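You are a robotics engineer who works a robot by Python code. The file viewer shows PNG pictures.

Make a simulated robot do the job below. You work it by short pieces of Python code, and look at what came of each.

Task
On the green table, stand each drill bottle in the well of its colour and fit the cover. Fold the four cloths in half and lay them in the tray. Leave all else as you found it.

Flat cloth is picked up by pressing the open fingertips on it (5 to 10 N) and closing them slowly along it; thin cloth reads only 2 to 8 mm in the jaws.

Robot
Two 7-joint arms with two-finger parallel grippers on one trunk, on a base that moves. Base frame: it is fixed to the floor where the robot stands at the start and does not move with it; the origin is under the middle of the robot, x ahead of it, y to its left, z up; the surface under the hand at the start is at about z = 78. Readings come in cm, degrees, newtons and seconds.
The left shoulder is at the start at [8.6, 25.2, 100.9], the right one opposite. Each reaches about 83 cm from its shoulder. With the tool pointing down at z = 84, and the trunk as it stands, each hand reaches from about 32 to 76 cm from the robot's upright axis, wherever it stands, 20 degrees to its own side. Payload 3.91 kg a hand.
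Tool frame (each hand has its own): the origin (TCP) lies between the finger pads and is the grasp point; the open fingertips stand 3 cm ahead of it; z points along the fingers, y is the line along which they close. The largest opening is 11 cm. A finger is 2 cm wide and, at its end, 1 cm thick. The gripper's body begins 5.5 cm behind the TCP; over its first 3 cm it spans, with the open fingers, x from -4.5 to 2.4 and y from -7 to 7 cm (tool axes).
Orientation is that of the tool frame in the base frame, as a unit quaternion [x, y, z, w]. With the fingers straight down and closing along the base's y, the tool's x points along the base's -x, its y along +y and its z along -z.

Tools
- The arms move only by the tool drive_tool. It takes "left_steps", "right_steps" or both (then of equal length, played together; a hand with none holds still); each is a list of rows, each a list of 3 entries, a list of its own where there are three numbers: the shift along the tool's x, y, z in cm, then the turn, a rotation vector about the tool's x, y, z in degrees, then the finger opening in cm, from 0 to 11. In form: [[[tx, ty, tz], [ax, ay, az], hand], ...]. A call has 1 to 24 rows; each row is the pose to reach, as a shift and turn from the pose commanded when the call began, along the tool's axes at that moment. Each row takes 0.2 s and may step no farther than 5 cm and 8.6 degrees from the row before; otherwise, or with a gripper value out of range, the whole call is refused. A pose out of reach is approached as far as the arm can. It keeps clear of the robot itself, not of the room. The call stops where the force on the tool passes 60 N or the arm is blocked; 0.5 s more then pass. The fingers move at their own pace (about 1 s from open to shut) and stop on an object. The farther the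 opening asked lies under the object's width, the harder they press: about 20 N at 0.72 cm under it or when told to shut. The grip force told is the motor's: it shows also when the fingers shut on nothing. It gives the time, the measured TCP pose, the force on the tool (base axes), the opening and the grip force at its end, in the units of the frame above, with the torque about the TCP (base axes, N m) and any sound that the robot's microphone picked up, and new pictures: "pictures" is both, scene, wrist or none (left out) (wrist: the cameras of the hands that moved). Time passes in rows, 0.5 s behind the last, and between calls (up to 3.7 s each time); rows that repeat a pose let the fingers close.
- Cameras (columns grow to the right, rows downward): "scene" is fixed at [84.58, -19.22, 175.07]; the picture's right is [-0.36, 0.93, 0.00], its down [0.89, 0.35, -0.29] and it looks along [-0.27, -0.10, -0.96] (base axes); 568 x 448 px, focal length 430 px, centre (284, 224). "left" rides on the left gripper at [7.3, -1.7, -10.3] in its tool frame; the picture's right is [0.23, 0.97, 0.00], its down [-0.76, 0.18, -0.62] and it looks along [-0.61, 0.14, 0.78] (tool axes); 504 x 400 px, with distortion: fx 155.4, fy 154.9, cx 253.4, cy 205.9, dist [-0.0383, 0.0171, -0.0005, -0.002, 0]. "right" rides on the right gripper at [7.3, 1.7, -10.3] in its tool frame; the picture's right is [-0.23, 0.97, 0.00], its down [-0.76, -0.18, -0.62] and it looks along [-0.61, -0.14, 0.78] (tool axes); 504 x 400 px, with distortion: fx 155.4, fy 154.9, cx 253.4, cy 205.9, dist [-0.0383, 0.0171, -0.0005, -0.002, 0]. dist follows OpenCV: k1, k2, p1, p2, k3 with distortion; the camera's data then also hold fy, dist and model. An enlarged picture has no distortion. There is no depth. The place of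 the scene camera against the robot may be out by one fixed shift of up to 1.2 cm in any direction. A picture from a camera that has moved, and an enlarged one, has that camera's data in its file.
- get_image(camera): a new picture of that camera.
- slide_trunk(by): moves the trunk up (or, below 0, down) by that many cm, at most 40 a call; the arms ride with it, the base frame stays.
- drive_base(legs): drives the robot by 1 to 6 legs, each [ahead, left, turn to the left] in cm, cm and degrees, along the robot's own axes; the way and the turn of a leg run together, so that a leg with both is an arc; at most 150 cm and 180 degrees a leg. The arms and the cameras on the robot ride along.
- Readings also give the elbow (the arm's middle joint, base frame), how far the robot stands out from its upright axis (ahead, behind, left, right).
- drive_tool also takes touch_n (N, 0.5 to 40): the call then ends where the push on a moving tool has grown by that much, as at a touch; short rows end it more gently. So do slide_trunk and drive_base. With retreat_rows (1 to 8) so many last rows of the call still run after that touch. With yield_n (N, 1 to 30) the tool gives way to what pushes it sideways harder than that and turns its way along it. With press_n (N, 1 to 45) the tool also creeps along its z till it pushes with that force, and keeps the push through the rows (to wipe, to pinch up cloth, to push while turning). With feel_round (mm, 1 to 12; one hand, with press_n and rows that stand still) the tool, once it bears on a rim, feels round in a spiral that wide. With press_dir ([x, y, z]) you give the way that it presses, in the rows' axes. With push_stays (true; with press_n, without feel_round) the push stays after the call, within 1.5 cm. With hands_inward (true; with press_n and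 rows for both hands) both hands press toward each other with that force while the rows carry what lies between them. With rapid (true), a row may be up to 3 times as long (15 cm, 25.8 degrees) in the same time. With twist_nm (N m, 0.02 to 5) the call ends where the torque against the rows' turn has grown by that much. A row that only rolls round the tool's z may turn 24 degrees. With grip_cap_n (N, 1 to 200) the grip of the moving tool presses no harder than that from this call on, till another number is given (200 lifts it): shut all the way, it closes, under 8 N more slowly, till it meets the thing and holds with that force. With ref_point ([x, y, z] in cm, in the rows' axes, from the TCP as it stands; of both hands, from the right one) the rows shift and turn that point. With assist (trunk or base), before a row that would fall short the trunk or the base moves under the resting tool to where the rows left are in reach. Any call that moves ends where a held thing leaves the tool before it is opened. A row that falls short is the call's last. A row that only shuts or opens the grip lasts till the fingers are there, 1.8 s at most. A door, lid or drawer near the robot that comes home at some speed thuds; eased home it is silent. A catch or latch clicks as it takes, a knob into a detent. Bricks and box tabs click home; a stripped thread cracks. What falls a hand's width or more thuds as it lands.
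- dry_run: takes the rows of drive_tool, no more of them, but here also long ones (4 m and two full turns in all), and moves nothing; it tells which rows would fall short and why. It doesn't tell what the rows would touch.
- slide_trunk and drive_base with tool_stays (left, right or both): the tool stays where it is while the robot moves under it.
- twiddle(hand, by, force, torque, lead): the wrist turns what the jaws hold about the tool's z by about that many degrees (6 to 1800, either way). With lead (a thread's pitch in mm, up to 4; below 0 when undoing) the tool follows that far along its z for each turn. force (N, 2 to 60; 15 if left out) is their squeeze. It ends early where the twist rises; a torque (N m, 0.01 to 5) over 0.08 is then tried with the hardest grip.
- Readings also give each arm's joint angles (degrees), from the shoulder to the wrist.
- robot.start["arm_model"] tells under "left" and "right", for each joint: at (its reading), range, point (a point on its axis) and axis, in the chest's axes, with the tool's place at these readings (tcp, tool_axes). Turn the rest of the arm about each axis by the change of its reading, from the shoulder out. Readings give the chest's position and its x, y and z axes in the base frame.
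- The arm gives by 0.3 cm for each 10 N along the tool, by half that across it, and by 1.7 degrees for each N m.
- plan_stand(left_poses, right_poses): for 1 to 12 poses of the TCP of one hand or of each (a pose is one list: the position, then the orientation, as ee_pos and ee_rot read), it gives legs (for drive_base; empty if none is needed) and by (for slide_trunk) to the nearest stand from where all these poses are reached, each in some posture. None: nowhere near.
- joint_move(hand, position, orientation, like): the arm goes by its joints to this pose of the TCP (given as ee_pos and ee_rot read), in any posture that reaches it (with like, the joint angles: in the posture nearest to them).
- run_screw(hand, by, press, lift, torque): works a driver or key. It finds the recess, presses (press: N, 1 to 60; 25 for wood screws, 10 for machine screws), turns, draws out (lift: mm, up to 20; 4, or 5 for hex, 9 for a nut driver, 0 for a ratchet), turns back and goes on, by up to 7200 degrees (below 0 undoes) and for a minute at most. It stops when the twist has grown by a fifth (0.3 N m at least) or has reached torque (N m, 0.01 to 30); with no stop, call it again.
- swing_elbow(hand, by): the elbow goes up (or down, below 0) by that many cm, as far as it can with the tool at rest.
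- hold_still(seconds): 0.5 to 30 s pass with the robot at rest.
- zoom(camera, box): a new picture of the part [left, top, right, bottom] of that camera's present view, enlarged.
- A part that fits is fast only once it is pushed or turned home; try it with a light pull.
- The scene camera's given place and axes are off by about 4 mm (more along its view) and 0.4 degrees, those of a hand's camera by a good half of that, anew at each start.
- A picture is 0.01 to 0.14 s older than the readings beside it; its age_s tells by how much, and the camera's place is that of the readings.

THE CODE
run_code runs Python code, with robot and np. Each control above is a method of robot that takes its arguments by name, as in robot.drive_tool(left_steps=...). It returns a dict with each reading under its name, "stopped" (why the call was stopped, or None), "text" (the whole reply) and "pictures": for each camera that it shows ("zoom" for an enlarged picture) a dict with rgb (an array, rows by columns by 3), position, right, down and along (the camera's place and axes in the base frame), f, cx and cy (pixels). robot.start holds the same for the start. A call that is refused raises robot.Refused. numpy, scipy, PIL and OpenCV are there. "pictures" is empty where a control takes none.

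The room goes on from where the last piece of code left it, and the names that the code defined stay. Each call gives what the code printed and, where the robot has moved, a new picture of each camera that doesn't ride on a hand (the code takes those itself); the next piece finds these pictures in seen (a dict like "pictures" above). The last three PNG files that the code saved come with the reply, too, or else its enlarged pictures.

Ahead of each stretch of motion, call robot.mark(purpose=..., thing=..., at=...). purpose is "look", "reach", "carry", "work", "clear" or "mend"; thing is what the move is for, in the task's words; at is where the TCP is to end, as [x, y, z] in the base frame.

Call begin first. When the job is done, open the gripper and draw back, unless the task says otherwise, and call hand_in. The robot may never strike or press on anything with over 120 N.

Request:
begin()

```text
The code runs in /workdir/runs/start0.
time: 0.0
left_ee_pos: [43.38, 2.65, 101.53]
left_ee_rot: [-0.001, 1.0, -0.005, -0.001]
left_wrist_force: [0.0, 0.0, 0.0]
left_moment: [0.0, 0.0, 0.0]
left_width: 11.0
left_gripper_force: 0.0
left_joint angles: [152.0, 18.2, -86.9, 100.0, -62.7, 95.9, -95.9]
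left_elbow: [37.6, 32.8, 115.71]
right_ee_pos: [39.32, -36.9, 103.81]
right_ee_rot: [0.001, 1.0, 0.002, -0.002]
right_wrist_force: [0.0, 0.0, 0.0]
right_moment: [0.0, 0.0, 0.0]
right_width: 11.0
right_gripper_force: 0.0
right_joint angles: [30.0, 122.4, 26.7, 114.9, 127.9, -92.7, 35.2]
right_elbow: [13.0, -52.6, 119.61]
trunk travel left (down, up): [-26.9, 24.6]
robot x, y, heading: [-0.47, 0.17, 0.3]
stands out: [48.0, 32.0, 38.0, 61.0]
chest position: [6.97, 0.0, 102.09]
chest axes: [[0.8168, 0.0, -0.5769], [0.0, 1.0, 0.0], [0.5769, 0.0, 0.8168]]
at 0 s; pictures: scene
```

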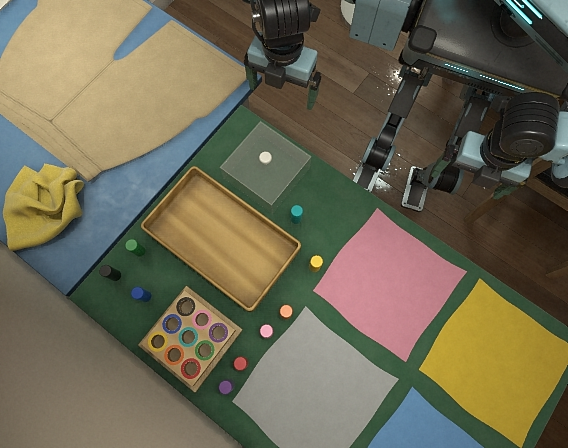

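```python
print(robot.start.keys())
print(robot.start['text'] if 'text' in robot.start else '')
for k,v in robot.start['pictures'].items():
    print(k,{a:b for a,b in v.items() if a!='rgb'})
print(robot.start['arm_model'])
from PIL import Image
def save(p,name,s=1):
    im=Image.fromarray(p['rgb'])
    if s!=1: im=im.resize((int(im.width*s),int(im.height*s)),Image.LANCZOS)
    im.save(name)
r=robot.get_image(camera='scene'); S0=r['pictures']['scene']; save(S0,'scene.png',2)
r=robot.get_image(camera='left'); L0=r['pictures']['left']; save(L0,'left.png',2)
r=robot.get_image(camera='right'); R0=r['pictures']['right']; save(R0,'right.png',2)
print({a:b for a,b in R0.items() if a!='rgb'})
print(r.keys())
```

```text
dict_keys(['stopped', 'text', 'time', 'left_ee_pos', 'left_ee_rot', 'left_wrist_force', 'left_moment', 'left_width', 'left_gripper_force', 'left_joint angles', 'left_elbow', 'right_ee_pos', 'right_ee_rot', 'right_wrist_force', 'right_moment', 'right_width', 'right_gripper_force', 'right_joint angles', 'right_elbow', 'trunk travel left (down, up)', 'robot x, y, heading', 'stands out', 'chest position', 'chest axes', 'pictures', 'arm_model'])
time: 0.0
left_ee_pos: [43.38, 2.65, 101.53]
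left_ee_rot: [-0.001, 1.0, -0.005, -0.001]
left_wrist_force: [0.0, 0.0, 0.0]
left_moment: [0.0, 0.0, 0.0]
left_width: 11.0
left_gripper_force: 0.0
left_joint angles: [152.0, 18.2, -86.9, 100.0, -62.7, 95.9, -95.9]
left_elbow: [37.6, 32.8, 115.71]
right_ee_pos: [39.32, -36.9, 103.81]
right_ee_rot: [0.001, 1.0, 0.002, -0.002]
right_wrist_force: [0.0, 0.0, 0.0]
right_moment: [0.0, 0.0, 0.0]
right_width: 11.0
right_gripper_force: 0.0
right_joint angles: [30.0, 122.4, 26.7, 114.9, 127.9, -92.7, 35.2]
right_elbow: [13.0, -52.6, 119.61]
trunk travel left (down, up): [-26.9, 24.6]
robot x, y, heading: [-0.47, 0.17, 0.3]
stands out: [48.0, 32.0, 38.0, 61.0]
chest position: [6.97, 0.0, 102.09]
chest axes: [[0.8168, 0.0, -0.5769], [0.0, 1.0, 0.0], [0.5769, 0.0, 0.8168]]
scene {'position': array([ 84.58, -19.22, 175.07]), 'right': array([-0.3649,  0.9311,  0.    ]), 'down': array([ 0.8923,  0.3497, -0.2854]), 'along': array([-0.2657, -0.1041, -0.9584]), 'f': 429.5, 'cx': 284.0, 'cy': 224.0, 'age_s': 0.107}
right {'position': array([ 32.1 , -35.21, 114.18]), 'right': array([0.229 , 0.9734, 0.0023]), 'down': array([ 0.7639, -0.1811,  0.6194]), 'along': array([ 0.6033, -0.1402, -0.7851]), 'f': 155.4, 'cx': 253.4, 'cy': 205.9, 'fy': 154.9, 'dist': array([-0.0383,  0.0171, -0.0005, -0.002 ,  0.    ]), 'model': 'radial', 'age_s': 0.022}
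left {'position': array([ 36.09,   1.05, 111.71]), 'right': array([-0.2277,  0.9737, -0.0081]), 'down': array([0.7627, 0.1836, 0.6202]), 'along': array([ 0.6054,  0.1351, -0.7843]), 'f': 155.4, 'cx': 253.4, 'cy': 205.9, 'fy': 154.9, 'dist': array([-0.0383,  0.0171, -0.0005, -0.002 ,  0.    ]), 'model': 'radial', 'age_s': 0.026}
{'left': {'at': [151.98, 18.21, -86.91, 100.0, -62.71, 95.86, -95.9], 'range': [[-66.0, 170.0], [-23.0, 147.0], [-147.0, 147.0], [2.0, 144.0], [-164.0, 164.0], [-115.0, 115.0], [-172.0, 172.0]], 'point': [[2.0, 18.2, 0.0], [2.0, 25.2, 0.0], [6.46, 28.32, 8.37], [17.15, 32.76, 28.81], [18.72, 23.47, 32.92], [19.14, 2.82, 36.07], [22.3, 2.77, 31.58]], 'axis': [[0.0, -1.0, 0.0], [-0.8828, 0.0, 0.4698], [-0.4463, -0.3126, -0.8385], [0.8894, -0.0511, -0.4543], [-0.0201, 0.9884, -0.1507], [0.8137, 0.1038, 0.572], [-0.5759, 0.0097, 0.8175]], 'slides': [False, False, False, False, False, False, False], 'tcp': [30.08, 2.64, 20.54], 'tool_axes': [[-0.8175, -0.001, -0.5759], [0.0047, 1.0, -0.0085], [0.5759, -0.0097, -0.8175]]}, 'right': {'at': [30.05, 122.44, 26.74, 114.85, 127.86, -92.69, 35.15], 'range': [[-66.0, 170.0], [-23.0, 147.0], [-147.0, 147.0], [2.0, 144.0], [-164.0, 164.0], [-115.0, 115.0], [-172.0, 172.0]], 'point': [[2.0, -18.2, 0.0], [2.0, -25.2, 0.0], [-0.68, -33.63, 4.64], [-5.19, -52.56, 17.78], [1.12, -48.92, 25.02], [14.53, -36.93, 35.65], [17.69, -36.92, 31.15]], 'axis': [[0.0, -1.0, 0.0], [-0.8656, 0.0, -0.5007], [-0.2686, -0.844, 0.4643], [-0.7669, 0.479, 0.4272], [0.6418, 0.5737, 0.5089], [0.4717, -0.8185, 0.3279], [0.5739, 0.0027, -0.8189]], 'slides': [False, False, False, False, False, False, False], 'tcp': [25.44, -36.88, 20.1], 'tool_axes': [[-0.8189, 0.0016, -0.5739], [-0.0002, 1.0, 0.0031], [0.5739, 0.0027, -0.8189]]}}
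{'position': array([ 32.1 , -35.21, 114.18]), 'right': array([0.229 , 0.9734, 0.0023]), 'down': array([ 0.7639, -0.1811,  0.6194]), 'along': array([ 0.6033, -0.1402, -0.7851]), 'f': 155.4, 'cx': 253.4, 'cy': 205.9, 'fy': 154.9, 'dist': array([-0.0383,  0.0171, -0.0005, -0.002 ,  0.    ]), 'model': 'radial', 'age_s': 0.022}
dict_keys(['stopped', 'text', 'taken', 'pictures'])
at 0 s; pictures: scene.png, left.png, right.png
```

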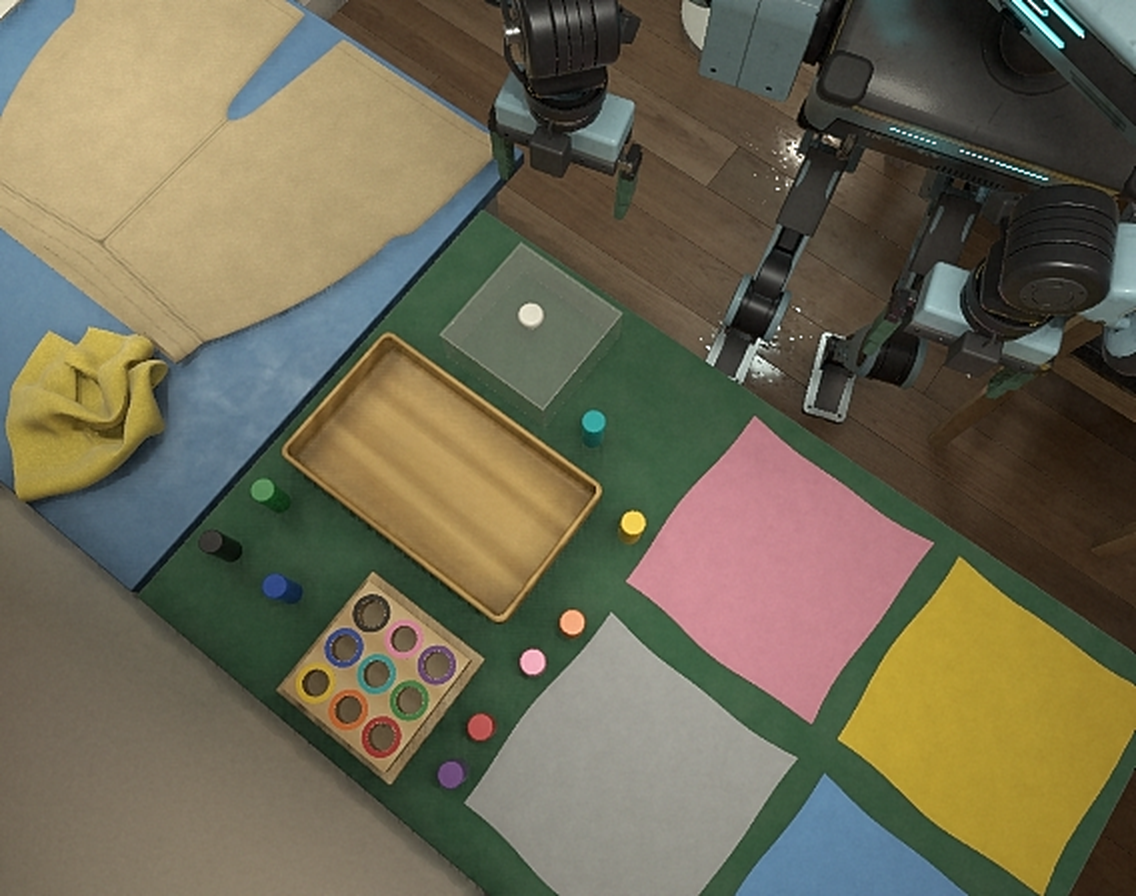

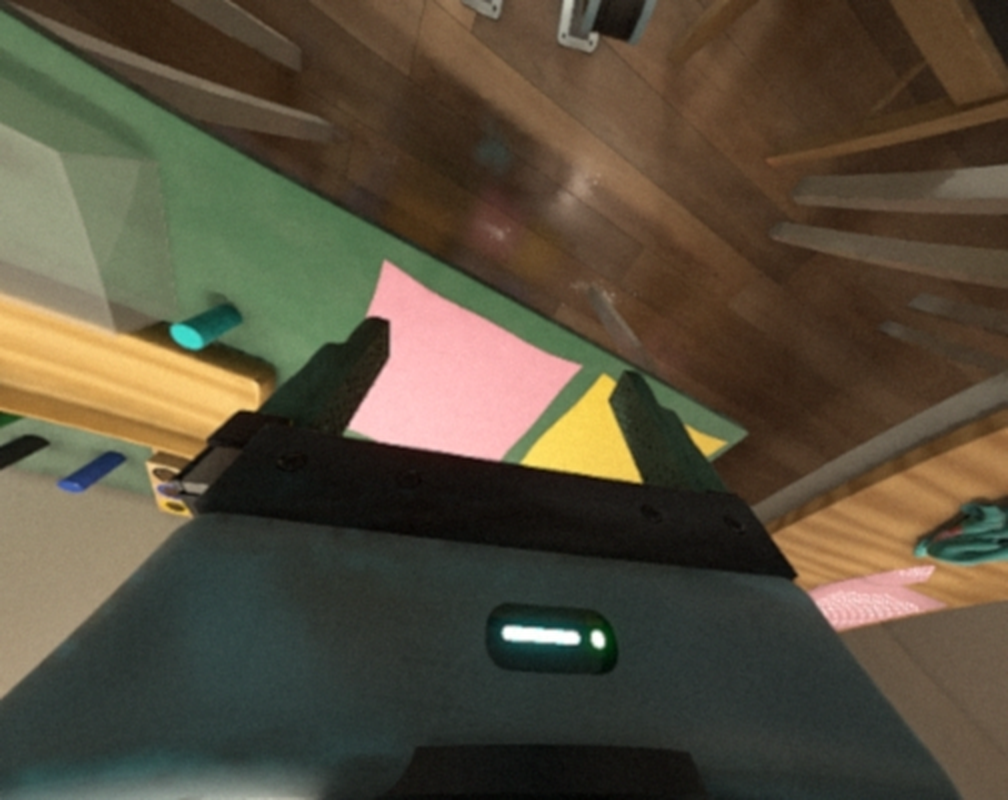

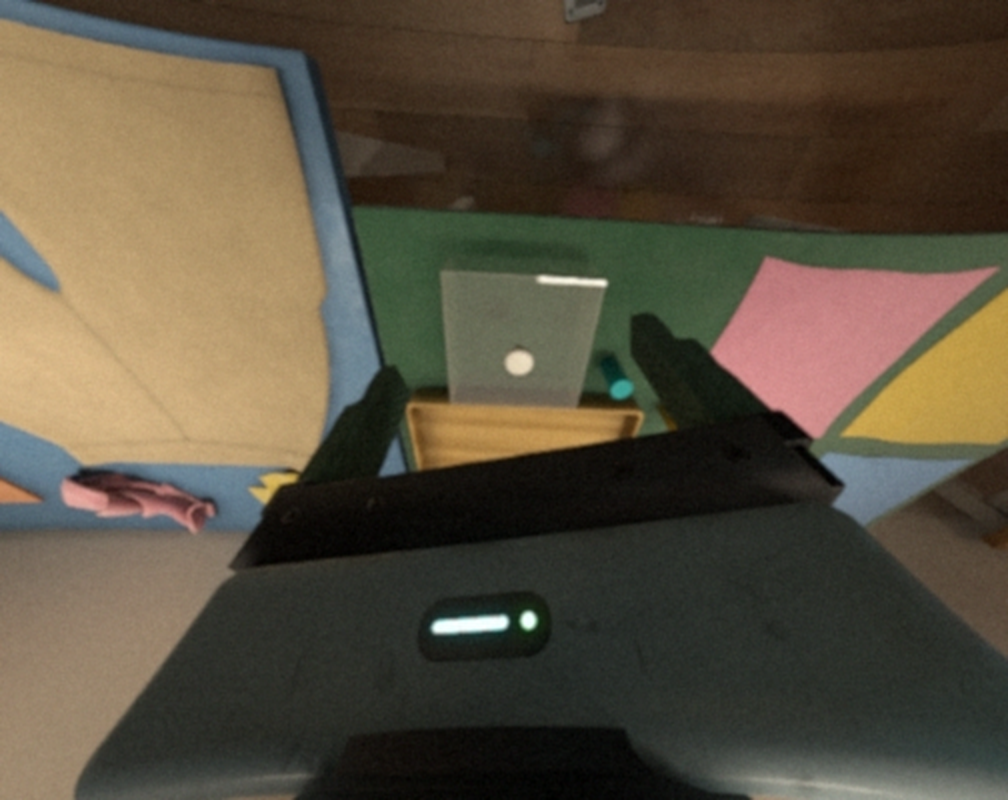

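```python
def zoom(cam,box,name=None):
    r=robot.zoom(camera=cam,box=box); p=r['pictures']['zoom']
    if name: save(p,name)
    return p
Z1=zoom('scene',[130,275,255,400],'z1.png')
Z2=zoom('scene',[210,110,335,235],'z2.png')
Z3=zoom('scene',[85,220,185,320],'z3.png')
for z in (Z1,Z2,Z3): print(z['rgb'].shape,{a:b for a,b in z.items() if a!='rgb'})
```

```text
(448, 568, 3) {'position': array([ 84.58, -19.22, 175.07]), 'right': array([-0.3649,  0.9311,  0.    ]), 'down': array([ 0.8923,  0.3497, -0.2854]), 'along': array([-0.2657, -0.1041, -0.9584]), 'f': 1539.5, 'cx': 611.9, 'cy': -182.8, 'age_s': 0.107}
(448, 568, 3) {'position': array([ 84.58, -19.22, 175.07]), 'right': array([-0.3649,  0.9311,  0.    ]), 'down': array([ 0.8923,  0.3497, -0.2854]), 'along': array([-0.2657, -0.1041, -0.9584]), 'f': 1539.5, 'cx': 325.2, 'cy': 408.6, 'age_s': 0.107}
(448, 568, 3) {'position': array([ 84.58, -19.22, 175.07]), 'right': array([-0.3649,  0.9311,  0.    ]), 'down': array([ 0.8923,  0.3497, -0.2854]), 'along': array([-0.2657, -0.1041, -0.9584]), 'f': 1924.3, 'cx': 951.5, 'cy': 17.9, 'age_s': 0.107}
at 0 s; pictures: z1.png, z2.png, z3.png
```

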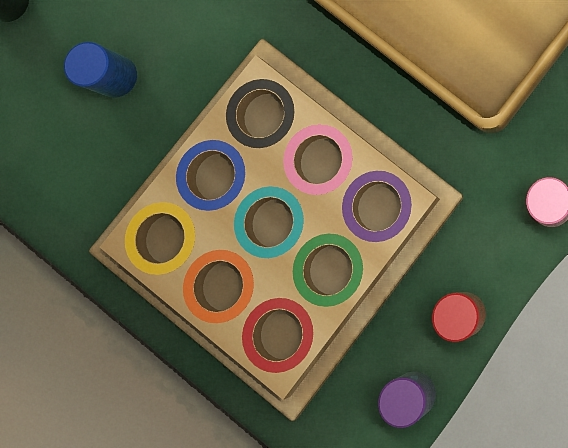

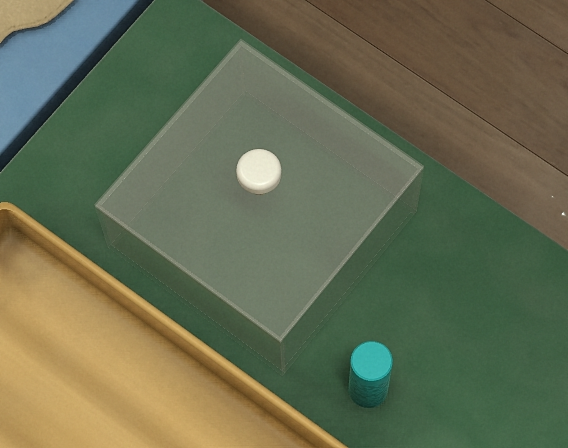

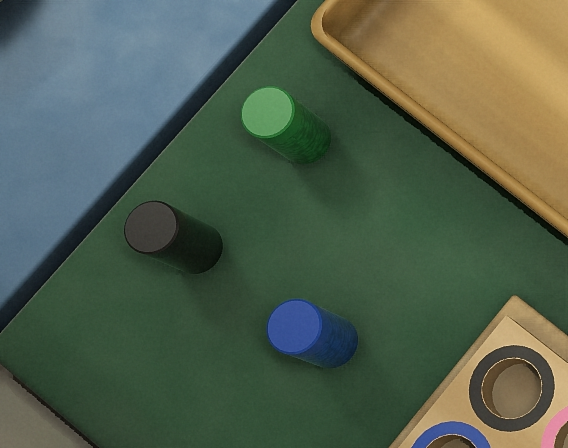

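```python
import cv2
from scipy.spatial.transform import Rotation as Rot
def ray(p,u,v):
    if 'dist' in p and p.get('dist') is not None:
        K=np.array([[p['f'],0,p['cx']],[0,p.get('fy',p['f']),p['cy']],[0,0,1]])
        xy=cv2.undistortPointsIter(np.array([[[u,v]]],float),K,np.array(p['dist']),None,None,(cv2.TERM_CRITERIA_COUNT|cv2.TERM_CRITERIA_EPS,100,1e-9))[0,0]
    else: xy=[(u-p['cx'])/p['f'],(v-p['cy'])/p['f']]
    d=p['right']*xy[0]+p['down']*xy[1]+p['along']
    return d/np.linalg.norm(d)
def bp(p,u,v,z):
    d=ray(p,u,v); return p['position']+d*(z-p['position'][2])/d[2]
def proj(p,P):
    P=np.atleast_2d(np.array(P,float))-p['position']
    x=P@p['right'];y=P@p['down'];z=P@p['along']
    x=x/z;y=y/z
    if p.get('dist') is not None:
        k1,k2,p1,p2,k3=p['dist']; r2=x*x+y*y; k=1+k1*r2+k2*r2**2+k3*r2**3
        x,y=x*k+2*p1*x*y+p2*(r2+2*x*x), y*k+p1*(r2+2*y*y)+2*p2*x*y
    return np.stack([x*p['f']+p['cx'],y*p.get('fy',p['f'])+p['cy']],1)
def tri(obs):
    A=np.zeros((3,3));b=np.zeros(3)
    for p,u,v in obs:
        d=ray(p,u,v);M=np.eye(3)-np.outer(d,d);A+=M;b+=M@p['position']
    X=np.linalg.solve(A,b)
    return X,[round(float(np.linalg.norm(np.cross(X-p['position'],ray(p,u,v)))),2) for p,u,v in obs]
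def topview(p,z,x0,x1,y0,y1,s=8,name=None,grid=10):
    # up = +x, left = +y
    xs=x1-(np.arange(int((x1-x0)*s))+.5)/s; ys=y1-(np.arange(int((y1-y0)*s))+.5)/s
    X,Y=np.meshgrid(xs,ys,indexing='ij')
    P=np.stack([X.ravel(),Y.ravel(),np.full(X.size,z)],1)
    uv=proj(p,P).astype(np.float32)
    uv[((P-p['position'])@p['along'])<0.1]=-100
    im=cv2.remap(p['rgb'],uv[:,0].reshape(X.shape),uv[:,1].reshape(X.shape),cv2.INTER_CUBIC)
    im=np.ascontiguousarray(im)
    if grid:
        ov=im.copy()
        for x in np.arange(np.ceil(x0/grid)*grid,x1,grid):
            r=int((x1-x)*s); cv2.line(ov,(0,r),(im.shape[1],r),(255,255,255),1); cv2.putText(im,'%g'%x,(2,r-2),0,0.4,(255,255,255),1);cv2.putText(ov,'%g'%x,(2,r-2),0,0.4,(255,255,255),1)
        for y in np.arange(np.ceil(y0/grid)*grid,y1,grid):
            c=int((y1-y)*s); cv2.line(ov,(c,0),(c,im.shape[0]),(255,255,255),1); cv2.putText(im,'%g'%y,(c+2,12),0,0.4,(255,255,255),1);cv2.putText(ov,'%g'%y,(c+2,12),0,0.4,(255,255,255),1)
        im=cv2.addWeighted(im,0.7,ov,0.3,0)
    if name: Image.fromarray(im).save(name)
    return im
topview(S0,78,10,125,-95,60,7,'top.png')
np.set_printoptions(precision=2,suppress=True)
print('pink corner',tri([(S0,377,208),(L0,192.5,130),(R0,382,128)]))
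print('pink corner2',tri([(S0,466.5,271.5),(L0,291,183.5),(R0,499,134)]))
print('knob',tri([(Z2,259,169),(R0,259.5,181)]))
print('teal',tri([(Z2,371,360),(R0,310.5,195),(L0,93,168)]))
print('cover c',tri([(Z2,241,40),(R0,221,135)]),tri([(Z2,423,166),(R0,303,140),(L0,30,76)]))
```

```text
pink corner (array([45.72, -9.89, 77.86]), [0.66, 0.43, 0.47])
pink corner2 (array([52.8 , 13.71, 78.39]), [0.69, 0.44, 0.29])
knob (array([ 47.15, -37.87,  87.16]), [0.44, 0.44])
teal (array([ 55.44, -27.04,  83.93]), [0.58, 0.38, 0.34])
cover c (array([ 37.8 , -43.01,  84.34]), [0.53, 0.53]) (array([ 42.17, -28.51,  84.55]), [0.63, 0.47, 0.4])
at 0 s; pictures: top.png
```

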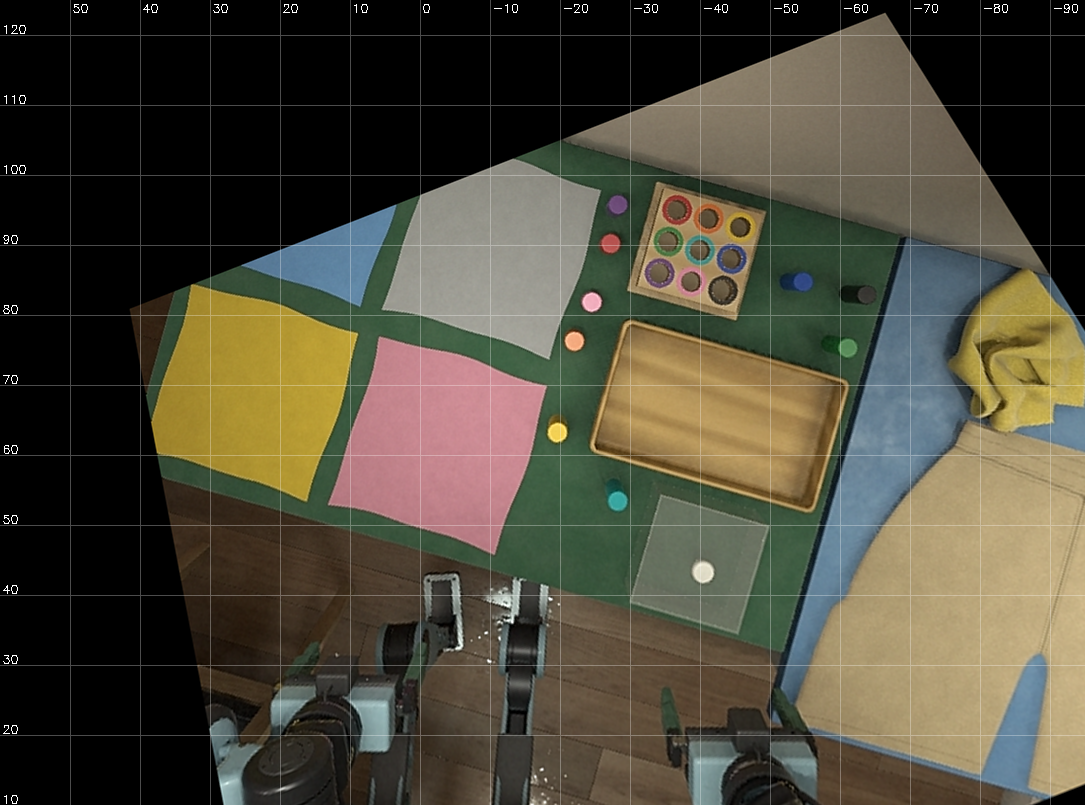

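```python
Z4=zoom('scene',[330,0,568,230],'z4.png')
for uv in [(365,188),(415,208),(355,180),(403,204)]: print(uv,bp(S0,*uv,2))
print('foot',tri([(S0,403,205),(L0,280,22)]),tri([(S0,420,210),(L0,297,26)]))
def qdown(yaw):
    # fingers down, tool y = base y turned by yaw (deg)
    return (Rot.from_euler('z',yaw,degrees=True)*Rot.from_quat([0,1,0,0]))
def pose(p,yaw): return list(map(float,p))+list(map(float,qdown(yaw).as_quat()))
ps=[pose(p,-15.7) for p in [(95,-36.5,86),(92.5,-45.5,86),(83,-60,85),(95.5,-27.5,85),(55,-27,85),(47,-38,87)]]
r=robot.plan_stand(right_poses=ps);print(r['text'])
ps2=[pose(p,-15.7) for p in [(95,-36.5,86),(92.5,-45.5,86),(83,-60,85),(95.5,-27.5,85)]]
r=robot.plan_stand(right_poses=ps2);print(r['text'])
r=robot.plan_stand(right_poses=[pose(p,-15.7) for p in [(95,-36.5,86),(92.5,-45.5,86),(83,-60,85)]],left_poses=[pose(p,-15.7) for p in [(95,-36.5,86),(95.5,-27.5,85),(64,-19,85)]]);print(r['text'])
```

```text
(365, 188) [  8.77 -11.41   2.  ]
(415, 208) [ 9.67 11.25  2.  ]
(355, 180) [  6.83 -16.61   2.  ]
(403, 204) [9.8  5.98 2.  ]
foot (array([10.17,  6.72,  1.28]), [0.56, 0.56]) (array([ 9.2 , 14.76,  0.14]), [0.95, 0.95])
legs: None
by: None
legs: [[37.5, -7.5, 0.0]]
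by: 10.0
legs: None
by: None
at 0 s; pictures: scene, z4.png
```

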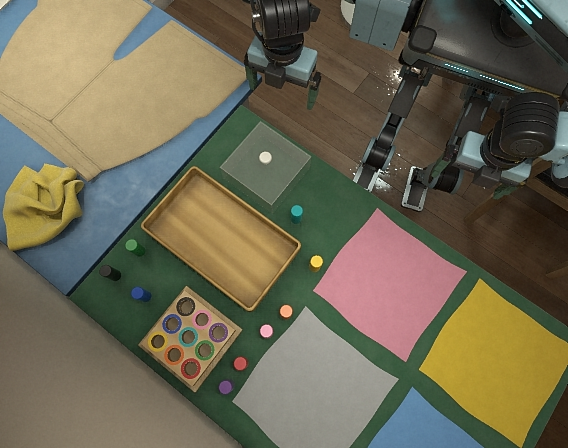

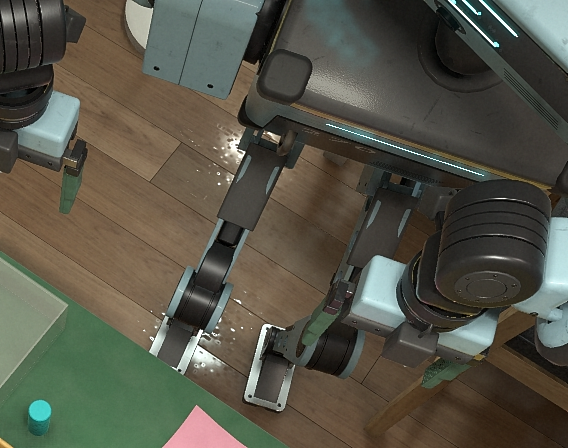

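```python
from scipy.optimize import least_squares
AM=robot.start['arm_model']
def fk(hand,q,chest):
    m=AM[hand]; R=np.eye(3); t=np.zeros(3); pts=[]
    for i in range(7):
        a=np.array(m['axis'][i]);a=a/np.linalg.norm(a);p=np.array(m['point'][i])
        pts.append(R@p+t)
        Ri=Rot.from_rotvec(a*np.radians(q[i]-m['at'][i])).as_matrix()
        t=t+R@(p-Ri@p); R=R@Ri
    tcp=R@np.array(m['tcp'])+t; Rt=R@np.array(m['tool_axes']).T
    cp,cR=chest
    return cp+cR@tcp, cR@Rt, [cp+cR@x for x in pts]
chest0=(np.array(robot.start['chest position']),np.array(robot.start['chest axes']).T)
for h in ('left','right'):
    p,R,pts=fk(h,robot.start[h+'_joint angles'],chest0);print(p,Rot.from_matrix(R).as_quat(),np.array(pts))
ZA=zoom('scene',[135,283,245,393],'za.png')
ZB=zoom('scene',[205,298,305,398],'zb.png')
ZC=zoom('scene',[265,195,355,285],'zc.png')
```

```text
[ 43.38   2.64 101.53] [-0.  1. -0. -0.] [[  8.6   18.2  100.94]
 [  8.6   25.2  100.94]
 [ 17.07  28.32 105.2 ]
 [ 37.59  32.75 115.74]
 [ 41.24  23.46 118.19]
 [ 43.4    2.81 120.53]
 [ 43.39   2.77 115.04]]
[ 39.32 -36.87 103.76] [ 0.  1.  0. -0.] [[  8.6  -18.2  100.94]
 [  8.6  -25.2  100.94]
 [  9.1  -33.63 106.27]
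 [ 13.   -52.57 119.58]
 [ 22.34 -48.93 121.84]
 [ 39.42 -36.94 122.76]
 [ 39.39 -36.92 117.26]]
at 0 s; pictures: za.png, zb.png, zc.png
```

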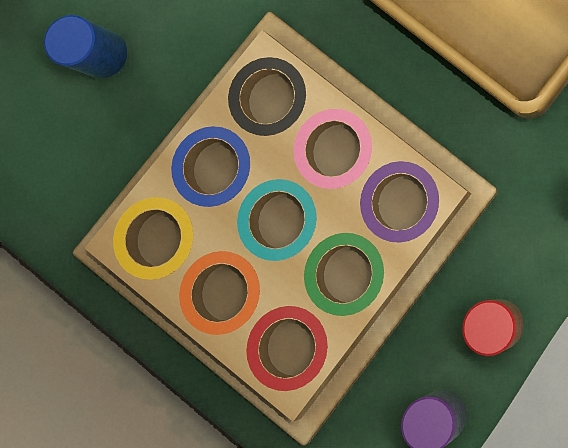

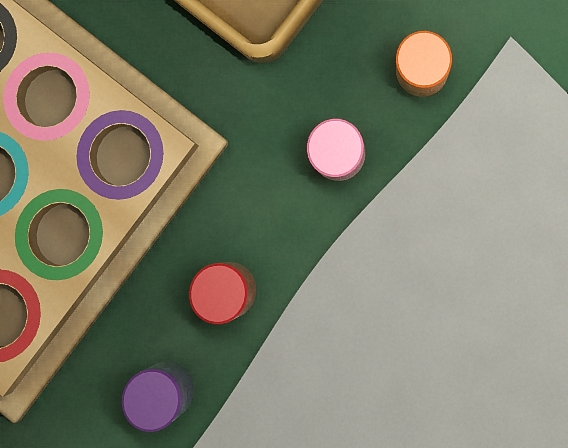

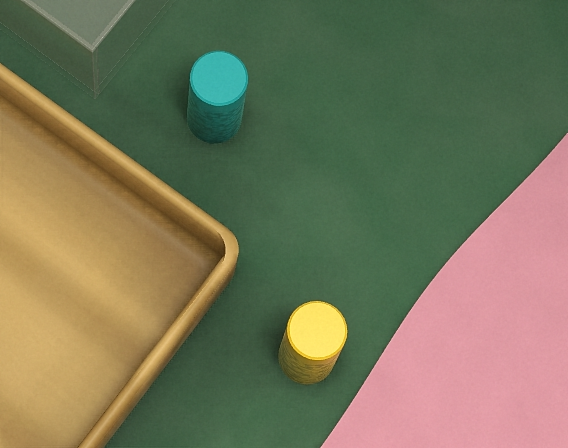

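```python
RZ1=zoom('right',[195,115,335,225],'rz1.png')
LZ1=zoom('left',[0,50,210,216],'lz1.png')
RZ2=zoom('right',[340,105,504,235],'rz2.png')
for z in (RZ1,LZ1,RZ2): print(z['rgb'].shape,{a:b for a,b in z.items() if a!='rgb'})
```

```text
(396, 504, 3) {'position': array([ 32.1 , -35.21, 114.18]), 'right': array([0.23, 0.97, 0.  ]), 'down': array([ 0.76, -0.18,  0.62]), 'along': array([ 0.6 , -0.14, -0.79]), 'f': 547.2, 'cx': 208.9, 'cy': 327.1, 'age_s': 0.022}
(396, 504, 3) {'position': array([ 36.09,   1.05, 111.71]), 'right': array([-0.23,  0.97, -0.01]), 'down': array([0.76, 0.18, 0.62]), 'along': array([ 0.61,  0.14, -0.78]), 'f': 362.1, 'cx': 591.2, 'cy': 371.4, 'age_s': 0.026}
(396, 504, 3) {'position': array([ 32.1 , -35.21, 114.18]), 'right': array([0.23, 0.97, 0.  ]), 'down': array([ 0.76, -0.18,  0.62]), 'along': array([ 0.6 , -0.14, -0.79]), 'f': 460.6, 'cx': -247.4, 'cy': 306.2, 'age_s': 0.022}
at 0 s; pictures: rz1.png, lz1.png, rz2.png
```

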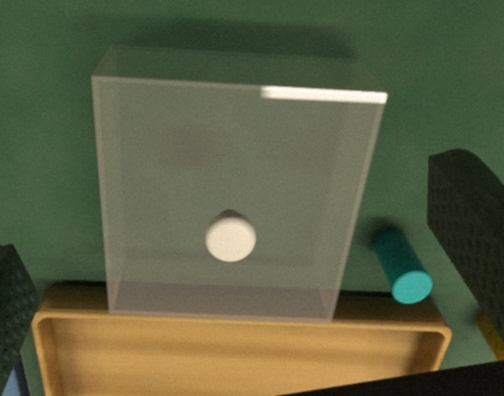

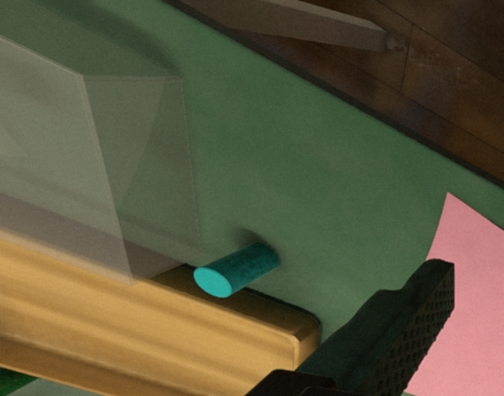

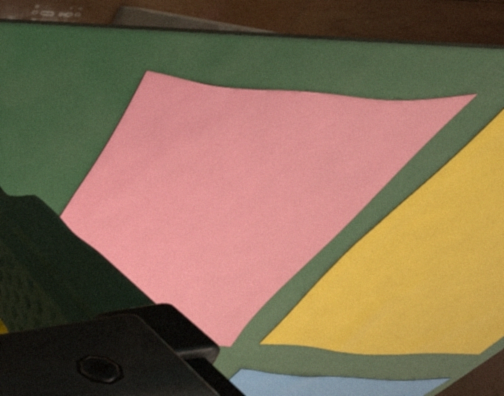

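```python
pairs={
'pinkNR':([(RZ2,146,70),(LZ1,447,191)],(S0,377.3,208)),
'pinkNL':([(RZ2,477,94),(L0,291,183.5)],(S0,467,271.5)),
'teal':([(RZ1,411,286),(LZ1,212,281)],(ZC,219,78)),
'covNL':([(RZ1,387,93),(LZ1,81,75)],(Z2,424,166)),
'covFL':([(RZ1,333,321),(LZ1,131,284)],(Z2,282,341)),
'yelNR':([(L0,303.5,187)],(S0,479.5,278.5)),
}
for k,(o,s) in pairs.items():
    if len(o)<2: continue
    X,e=tri(o); Y=bp(*s,X[2]); print(k,X,e,'scene',Y,'diff',X-Y)
TH=np.radians(-15.7)
def uv(P):
    P=np.array(P,float);return np.array([P[0]*np.cos(TH)+P[1]*np.sin(TH),-P[0]*np.sin(TH)+P[1]*np.cos(TH),P[2]])
def xy(U):
    U=np.array(U,float);return np.array([U[0]*np.cos(TH)-U[1]*np.sin(TH),U[0]*np.sin(TH)+U[1]*np.cos(TH),U[2]])
# heights from vertical edges
def height(p,top,bot,z0=78):
    B=bp(p,*bot,z0)
    hs=np.arange(0,12,0.02); e=[np.linalg.norm(bp(p,*top,z0+h)[:2]-B[:2]) for h in hs]
    i=np.argmin(e); return hs[i],e[i],B
print('green',height(Z3,(268,112),(304,138)))
print('black',height(Z3,(151,227),(197,248)))
print('blue',height(Z3,(294,326),(332,341)))
print('teal',height(ZC,(219,78),(215,117)))
print('cover',height(Z2,(282,341),(283,374)), height(Z2,(96,205),(109,247)))
for n,c in [('N-R',(241,40)),('N-L',(424,166)),('F-L',(282,341)),('F-R',(96,205))]: print('cover',n,uv(bp(Z2,*c,84.7)))
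for n,c in [('NR',(269,12)),('NL',(496,189)),('FL',(305,446)),('FR',(73,254))]: print('base',n,uv(bp(ZA,*c,79)))
for n,c in [('NR',(264,30)),('NL',(468,193)),('FL',(292,420)),('FR',(84,249))]: print('block',n,uv(bp(ZA,*c,81.2)))
for c in [(484/2,211/2),(1136/2,652/2),(137/2,592/2),(485/2,896/2)]: print('table',uv(bp(S0,*c,78)))
```

```text
pinkNR [45.63 -9.52 78.14] [0.19, 0.19] scene [ 45.9  -10.51  78.14] diff [-0.27  1.    0.  ]
pinkNL [52.64 14.11 78.52] [0.08, 0.08] scene [53.13 13.09 78.52] diff [-0.49  1.02  0.  ]
teal [ 55.4  -26.68  83.84] [0.22, 0.22] scene [ 55.33 -27.57  83.84] diff [0.06 0.89 0.  ]
covNL [ 42.2  -28.08  84.73] [0.24, 0.24] scene [ 42.08 -29.06  84.73] diff [0.13 0.98 0.  ]
covFL [ 56.45 -32.13  84.8 ] [0.27, 0.27] scene [ 56.46 -33.11  84.8 ] diff [-0.01  0.98  0.  ]
green (np.float64(5.5200000000000005), np.float64(0.03196135061008342), array([ 75.91, -58.55,  78.  ]))
black (np.float64(5.86), np.float64(0.005817317879373398), array([ 83.02, -61.02,  78.  ]))
blue (np.float64(5.8), np.float64(0.013897212181964672), array([ 84.73, -52.51,  78.  ]))
teal (np.float64(5.9), np.float64(0.02032768416380807), array([ 55.36, -27.59,  78.  ]))
cover (np.float64(6.640000000000001), np.float64(0.11271566374564282), array([ 56.46, -33.24,  78.  ])) (np.float64(6.84), np.float64(0.09833157360528487), array([ 52.37, -47.61,  78.  ]))
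cover N-R [ 48.28 -31.57  84.7 ]
cover N-L [ 48.36 -16.59  84.7 ]
cover F-L [ 63.29 -16.62  84.7 ]
cover F-R [ 63.18 -31.67  84.7 ]
base NR [ 88.53 -21.58  79.  ]
base NL [88.39 -5.72 79.  ]
base FL [104.31  -5.51  79.  ]
base FR [104.48 -21.46  79.  ]
block NR [ 89.38 -20.56  81.2 ]
block NL [89.39 -6.52 81.2 ]
block FL [103.37  -6.6   81.2 ]
block FR [103.55 -20.58  81.2 ]
table [ 44.75 -40.82  78.  ]
table [44.53 50.98 78.  ]
table [106.23 -41.48  78.  ]
table [106.73   8.97  78.  ]
at 0 s; pictures: none, as the robot has not moved
```

```python
SH=np.array([-0.1,0.98,0.0])
def fix(p):
    q=dict(p); q['position']=p['position']+SH; return q
def circfit(p,c0,r0,z,dr=0.25,n=120):
    # fit a horizontal circle's edge at height z near pixel c0 with radius r0 cm
    img=cv2.GaussianBlur(p['rgb'].astype(np.float32),(0,0),0.8)
    C=bp(p,*c0,z)[:2]; r=r0
    for it in range(3):
        pts=[]
        for a in np.linspace(0,2*np.pi,n,endpoint=False):
            rs=np.linspace(r-dr,r+dr,41); P=np.c_[C[0]+rs*np.cos(a),C[1]+rs*np.sin(a),np.full(41,z)]
            q=proj(p,P).astype(np.float32)
            s=cv2.remap(img,q[:,0][None],q[:,1][None],cv2.INTER_LINEAR)[0]
            g=np.linalg.norm(s[2:]-s[:-2],axis=1); i=np.argmax(g)+1; pts.append(P[i,:2])
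        pts=np.array(pts)
        f=least_squares(lambda x:np.linalg.norm(pts-x[:2],axis=1)-x[2],[*C,r],loss='cauchy',f_scale=0.03)
        C=f.x[:2];r=f.x[2]
    return np.array([*C,z]),r,np.median(np.abs(f.fun))
wpix={'black':(267,96),'pink':(333,149),'purple':(399,202),'blue':(211,166),'teal':(277,220),'green':(344,274),'yellow':(153,238),'orange':(219,292),'red':(287,348)}
WELL={}
for k,c in wpix.items():
    C,r,e=circfit(fix(ZA),c,2.05,81.0); C2,r2,e2=circfit(fix(ZA),c,1.45,81.0,0.12); WELL[k]=C; print(k,uv(C),round(r,2),round(e,3),uv(C2),round(r2,2))
bpix={'green':(Z3,268,112),'black':(Z3,151,227),'blue':(Z3,294,326),'teal':(ZC,219,78),'yellow':(ZC,317,330),'orange':(ZB,424,61),'pink':(ZB,335,148),'red':(ZB,218,294),'purple':(ZB,151,400)}
BOT={}
for k,(p,a,b) in bpix.items():
    C,r,e=circfit(fix(p),(a,b),1.27,83.85,0.13); BOT[k]=C; print(k,C,uv(C),round(r,2),round(e,3))
C,r,e=circfit(fix(Z2),(259,170),1.3,87.2,0.15);print('knob',uv(C),r)
zoom('scene',[235,25,335,115],'z5.png');zoom('scene',[420,85,568,205],'z6.png');
```

```text
black [ 91.58 -17.31  81.  ] 2.06 0.01 [ 91.61 -17.31  81.  ] 1.46
pink [ 91.55 -12.77  81.  ] 2.06 0.011 [ 91.55 -12.76  81.  ] 1.42
purple [91.52 -8.24 81.  ] 2.06 0.011 [91.52 -8.23 81.  ] 1.41
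blue [ 96.11 -17.28  81.  ] 2.06 0.008 [ 96.11 -17.27  81.  ] 1.42
teal [ 96.08 -12.74  81.  ] 2.06 0.011 [ 96.08 -12.74  81.  ] 1.41
green [96.05 -8.21 81.  ] 2.06 0.012 [96.05 -8.21 81.  ] 1.41
yellow [100.65 -17.27  81.  ] 2.06 0.01 [100.65 -17.26  81.  ] 1.43
orange [100.61 -12.72  81.  ] 2.06 0.004 [100.61 -12.72  81.  ] 1.42
red [100.58  -8.19  81.  ] 2.06 0.002 [100.58  -8.18  81.  ] 1.41
green [ 75.79 -57.52  83.85] [ 88.53 -34.87  83.85] 1.21 0.006
black [ 82.89 -60.13  83.85] [ 96.07 -35.45  83.85] 1.24 0.013
blue [ 84.65 -51.49  83.85] [ 95.43 -26.66  83.85] 1.27 0.022
teal [ 55.25 -26.62  83.85] [ 60.39 -10.67  83.85] 1.29 0.012
yellow [ 64.45 -18.54  83.85] [67.06 -0.41 83.85] 1.3 0.007
orange [ 76.69 -20.81  83.85] [79.46  0.72 83.85] 1.21 0.01
pink [ 81.94 -23.15  83.85] [85.14 -0.11 83.85] 1.31 0.007
red [ 89.79 -25.67  83.85] [93.39 -0.42 83.85] 1.21 0.008
purple [ 95.04 -26.68  83.85] [98.71  0.04 83.85] 1.21 0.007
knob [ 55.45 -23.24  87.2 ] 1.3826315493313308
at 0 s; pictures: z5.png, z6.png
```

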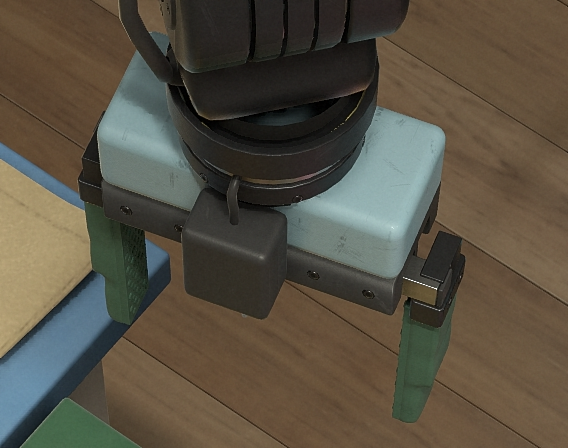

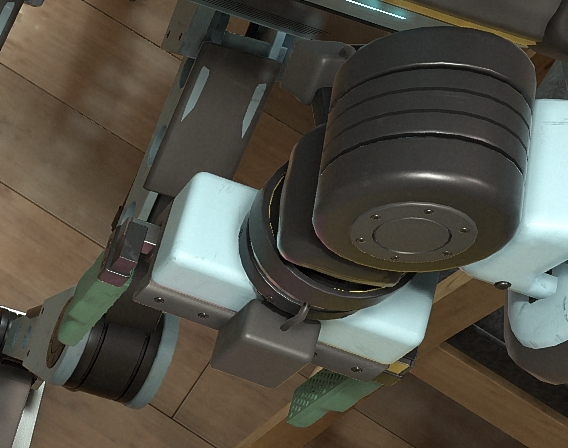

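```python
RD=Rot.from_quat([0,1,0,0])
def ori(yaw,tilt=0,roll=0):
    # yaw relative to the table's depth axis, tilt: fingers lean forward (along yaw direction)
    return Rot.from_euler('z',np.degrees(TH)+yaw,degrees=True)*Rot.from_euler('y',-tilt,degrees=True)*Rot.from_euler('x',roll,degrees=True)*RD
def chest_at(u,v,hd=0,base=chest0):
    R=Rot.from_euler('z',np.degrees(TH)+hd,degrees=True).as_matrix()
    return (xy([u,v,0])+R@base[0],R@base[1])
def ik(hand,P,R,chest,q0,w=0.002):
    rg=np.array(AM[hand]['range']);q0=np.clip(q0,rg[:,0]+2.1,rg[:,1]-2.1)
    def f(q):
        p,Rt,_=fk(hand,q,chest)
        return np.r_[p-P,np.degrees(Rot.from_matrix(Rt@R.as_matrix().T).as_rotvec())*0.3,w*(q-q0)]
    s=least_squares(f,q0,bounds=(rg[:,0]+2,rg[:,1]-2))
    return s.x,np.linalg.norm(s.fun[:6]),fk(hand,s.x,chest)[2]
q0={h:np.array(robot.start[h+'_joint angles']) for h in ('left','right')}
def test(hand,U,yaw,tilt,st,name=''):
    q,e,pts=ik(hand,xy(U),ori(yaw,tilt),chest_at(*st),q0[hand])
    print(hand,name,np.round(U,1),yaw,tilt,'q',np.round(q),'err %.2f'%e,'elbow',np.round(uv(pts[3])),'d %.0f'%np.linalg.norm(pts[5]-pts[1]))
st=(29,-9)
for k in ['red','orange','yellow','purple','pink']:
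    test('left',uv(BOT[k])+[0,0,1],-15,25,st,k); test('left',uv(WELL[k])+[0,0,4.5],-15,25,st,'w'+k)
for k in ['green','blue','black','teal']:
    test('right',uv(BOT[k])+[0,0,1],0 if k!='teal' else 70,25,st,k); test('right',uv(WELL[k])+[0,0,4.5],0,25,st,'w'+k)
for yaw,t in [(0,0),(90,0),(90,25),(45,25)]:
    test('right',[55.5,-23.2,88.5],yaw,t,st,'cov');test('right',[96,-12.7,89],yaw,t,st,'covw')
```

```text
left red [93.4 -0.4 84.8] -15 25 q [ 136.   24. -104.   88.  -99.   65. -127.] err 0.00 elbow [ 69.  27. 106.] d 50
left wred [100.6  -8.2  85.5] -15 25 q [ 134.    3. -104.   55.  -91.   64. -141.] err 0.00 elbow [ 71.  15. 105.] d 60
left orange [79.5  0.7 84.8] -15 25 q [ 138.   35. -102.  121. -108.   73. -105.] err 0.00 elbow [ 66.  33. 107.] d 37
left worange [100.6 -12.7  85.5] -15 25 q [ 133.   -5. -104.   45.  -89.   64. -143.] err 0.00 elbow [ 70.  10. 105.] d 61
left yellow [67.1 -0.4 84.8] -15 25 q [ 136.   32.  -97.  142. -110.   85.  -83.] err 0.33 elbow [ 67.  31. 106.] d 27
left wyellow [100.6 -17.3  85.5] -15 25 q [ 131.  -17. -105.   28.  -85.   66. -149.] err 0.01 elbow [ 69.   4. 103.] d 64
left purple [98.7  0.  84.8] -15 25 q [ 135.   19. -104.   72.  -95.   63. -138.] err 0.00 elbow [ 70.  24. 105.] d 55
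left wpurple [91.5 -8.2 85.5] -15 25 q [ 137.   13. -104.   85.  -99.   67. -120.] err 0.00 elbow [ 70.  21. 107.] d 51
left pink [85.1 -0.1 84.8] -15 25 q [ 138.   31. -103.  109. -105.   69. -113.] err 0.00 elbow [ 67.  31. 107.] d 42
left wpink [ 91.5 -12.8  85.5] -15 25 q [ 137.    6. -104.   78.  -97.   67. -119.] err 0.00 elbow [ 70.  17. 107.] d 53
right green [ 88.5 -34.9  84.8] 0 25 q [-14. 143.  35. 107.  90. -44.  64.] err 0.00 elbow [ 60. -53. 117.] d 43
right wgreen [96.  -8.2 85.5] 0 25 q [-57. 145.  90. 102.  62. -54.  71.] err 11.95 elbow [ 67. -51. 100.] d 45
right blue [ 95.4 -26.7  84.8] 0 25 q [-54. 145.  90.  90.  70. -75.  57.] err 0.71 elbow [ 67. -51. 102.] d 50
right wblue [ 96.1 -17.3  85.5] 0 25 q [-55. 145.  90.  97.  66. -64.  65.] err 6.25 elbow [ 67. -51. 101.] d 47
right black [ 96.1 -35.5  84.8] 0 25 q [-27. 145.  48.  87.  95. -50.  50.] err 0.00 elbow [ 64. -51. 112.] d 50
right wblack [ 91.6 -17.3  85.5] 0 25 q [-54. 145.  90. 103.  67. -70.  70.] err 4.61 elbow [ 67. -51. 101.] d 45
right teal [ 60.4 -10.7  84.8] 70 25 q [-53. 145.  90. 142.  79. -64.  39.] err 2.49 elbow [ 67. -51. 102.] d 27
right wteal [ 96.1 -12.7  85.5] 0 25 q [-55. 145.  90. 100.  64. -59.  68.] err 9.03 elbow [ 67. -51. 101.] d 46
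right cov [ 55.5 -23.2  88.5] 0 0 q [-29. 145.  82. 142. 117. -81. 102.] err 3.20 elbow [ 64. -51. 113.] d 27
right covw [ 96.  -12.7  89. ] 0 0 q [-50. 145.  90.  93.  91. -65.  58.] err 11.96 elbow [ 66. -51. 104.] d 49
right cov [ 55.5 -23.2  88.5] 90 0 q [-29. 145.  82. 142. 116. -81.  12.] err 3.20 elbow [ 64. -51. 113.] d 27
right covw [ 96.  -12.7  89. ] 90 0 q [-50. 145.  90.  93.  91. -65. -32.] err 11.96 elbow [ 66. -51. 104.] d 49
right cov [ 55.5 -23.2  88.5] 90 25 q [-14. 129.  59. 142. 127. -54. -20.] err 5.37 elbow [ 56. -58. 115.] d 27
right covw [ 96.  -12.7  89. ] 90 25 q [-52. 145.  90.  87. 106. -54. -39.] err 8.05 elbow [ 67. -51. 102.] d 51
right cov [ 55.5 -23.2  88.5] 45 25 q [ -2. 145.  56. 142. 122. -52.  39.] err 8.41 elbow [ 56. -51. 123.] d 27
right covw [ 96.  -12.7  89. ] 45 25 q [-52. 145.  90.  94.  84. -52.  16.] err 6.87 elbow [ 67. -51. 102.] d 48
at 0 s; pictures: none, as the robot has not moved
```

```python
rng=np.random.default_rng(0)
def allik(hand,P,R,chest,n=25):
    rg=np.array(AM[hand]['range']);out=[]
    for i in range(n):
        s=rg[:,0]+(rg[:,1]-rg[:,0])*rng.uniform(.1,.9,7)
        q,e,pts=ik(hand,P,R,chest,s,w=0.0005)
        if e<0.1: out.append((q,pts[3]))
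    out.sort(key=lambda o:o[1][2])
    return out
for nm,U,yaw,t in [('wgreen',[96,-8.2,85.5],0,25),('teal',[60.4,-10.7,85],45,25)]:
    print(nm)
    for q,e in allik('right',xy(U),ori(yaw,t),chest_at(29,-9),30): print(np.round(q),np.round(uv(e)))
```

```text
wgreen
[  93.  -21.  -18.   67.   -7. -104.   25.] [ 65. -21.  87.]
[  93.  -21.  -18.   67.   -7. -104.   25.] [ 65. -21.  87.]
[  93.  -21.  -18.   67.   -7. -104.   25.] [ 65. -21.  87.]
[  93.  -21.  -18.   67.   -7. -104.   25.] [ 65. -21.  87.]
[  94.  -17.  -24.   67.   -0. -105.   29.] [ 66. -23.  87.]
[  99.   -9.  -39.   67. -162.  103. -140.] [ 68. -27.  89.]
[ 103.   -5.  -46.   67.   26. -101.   45.] [ 69. -29.  90.]
[ 103.   -5.  -47.   67.   27. -101.   46.] [ 69. -29.  90.]
[ 108.   -1.  -56.   67. -143.   97. -129.] [ 70. -31.  93.]
[ 118.    3.  -74.   67. -125.   89. -121.] [ 71. -33.  97.]
[ 121.    4.  -79.   67. -120.   86. -119.] [ 71. -34.  99.]
[131.   5. -96.  67.  74. -76.  65.] [ 71. -34. 104.]
[ 132.    4.  -99.   67. -103.   74. -114.] [ 71. -34. 105.]
[ 133.    4. -100.   67. -102.   73. -114.] [ 71. -34. 105.]
[ 143.    1. -116.   67.  -87.   63. -113.] [ 70. -32. 110.]
[ 149.   -3. -128.   67.  105.  -55.   65.] [ 69. -30. 113.]
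teal
at 0 s; pictures: none, as the robot has not moved
```

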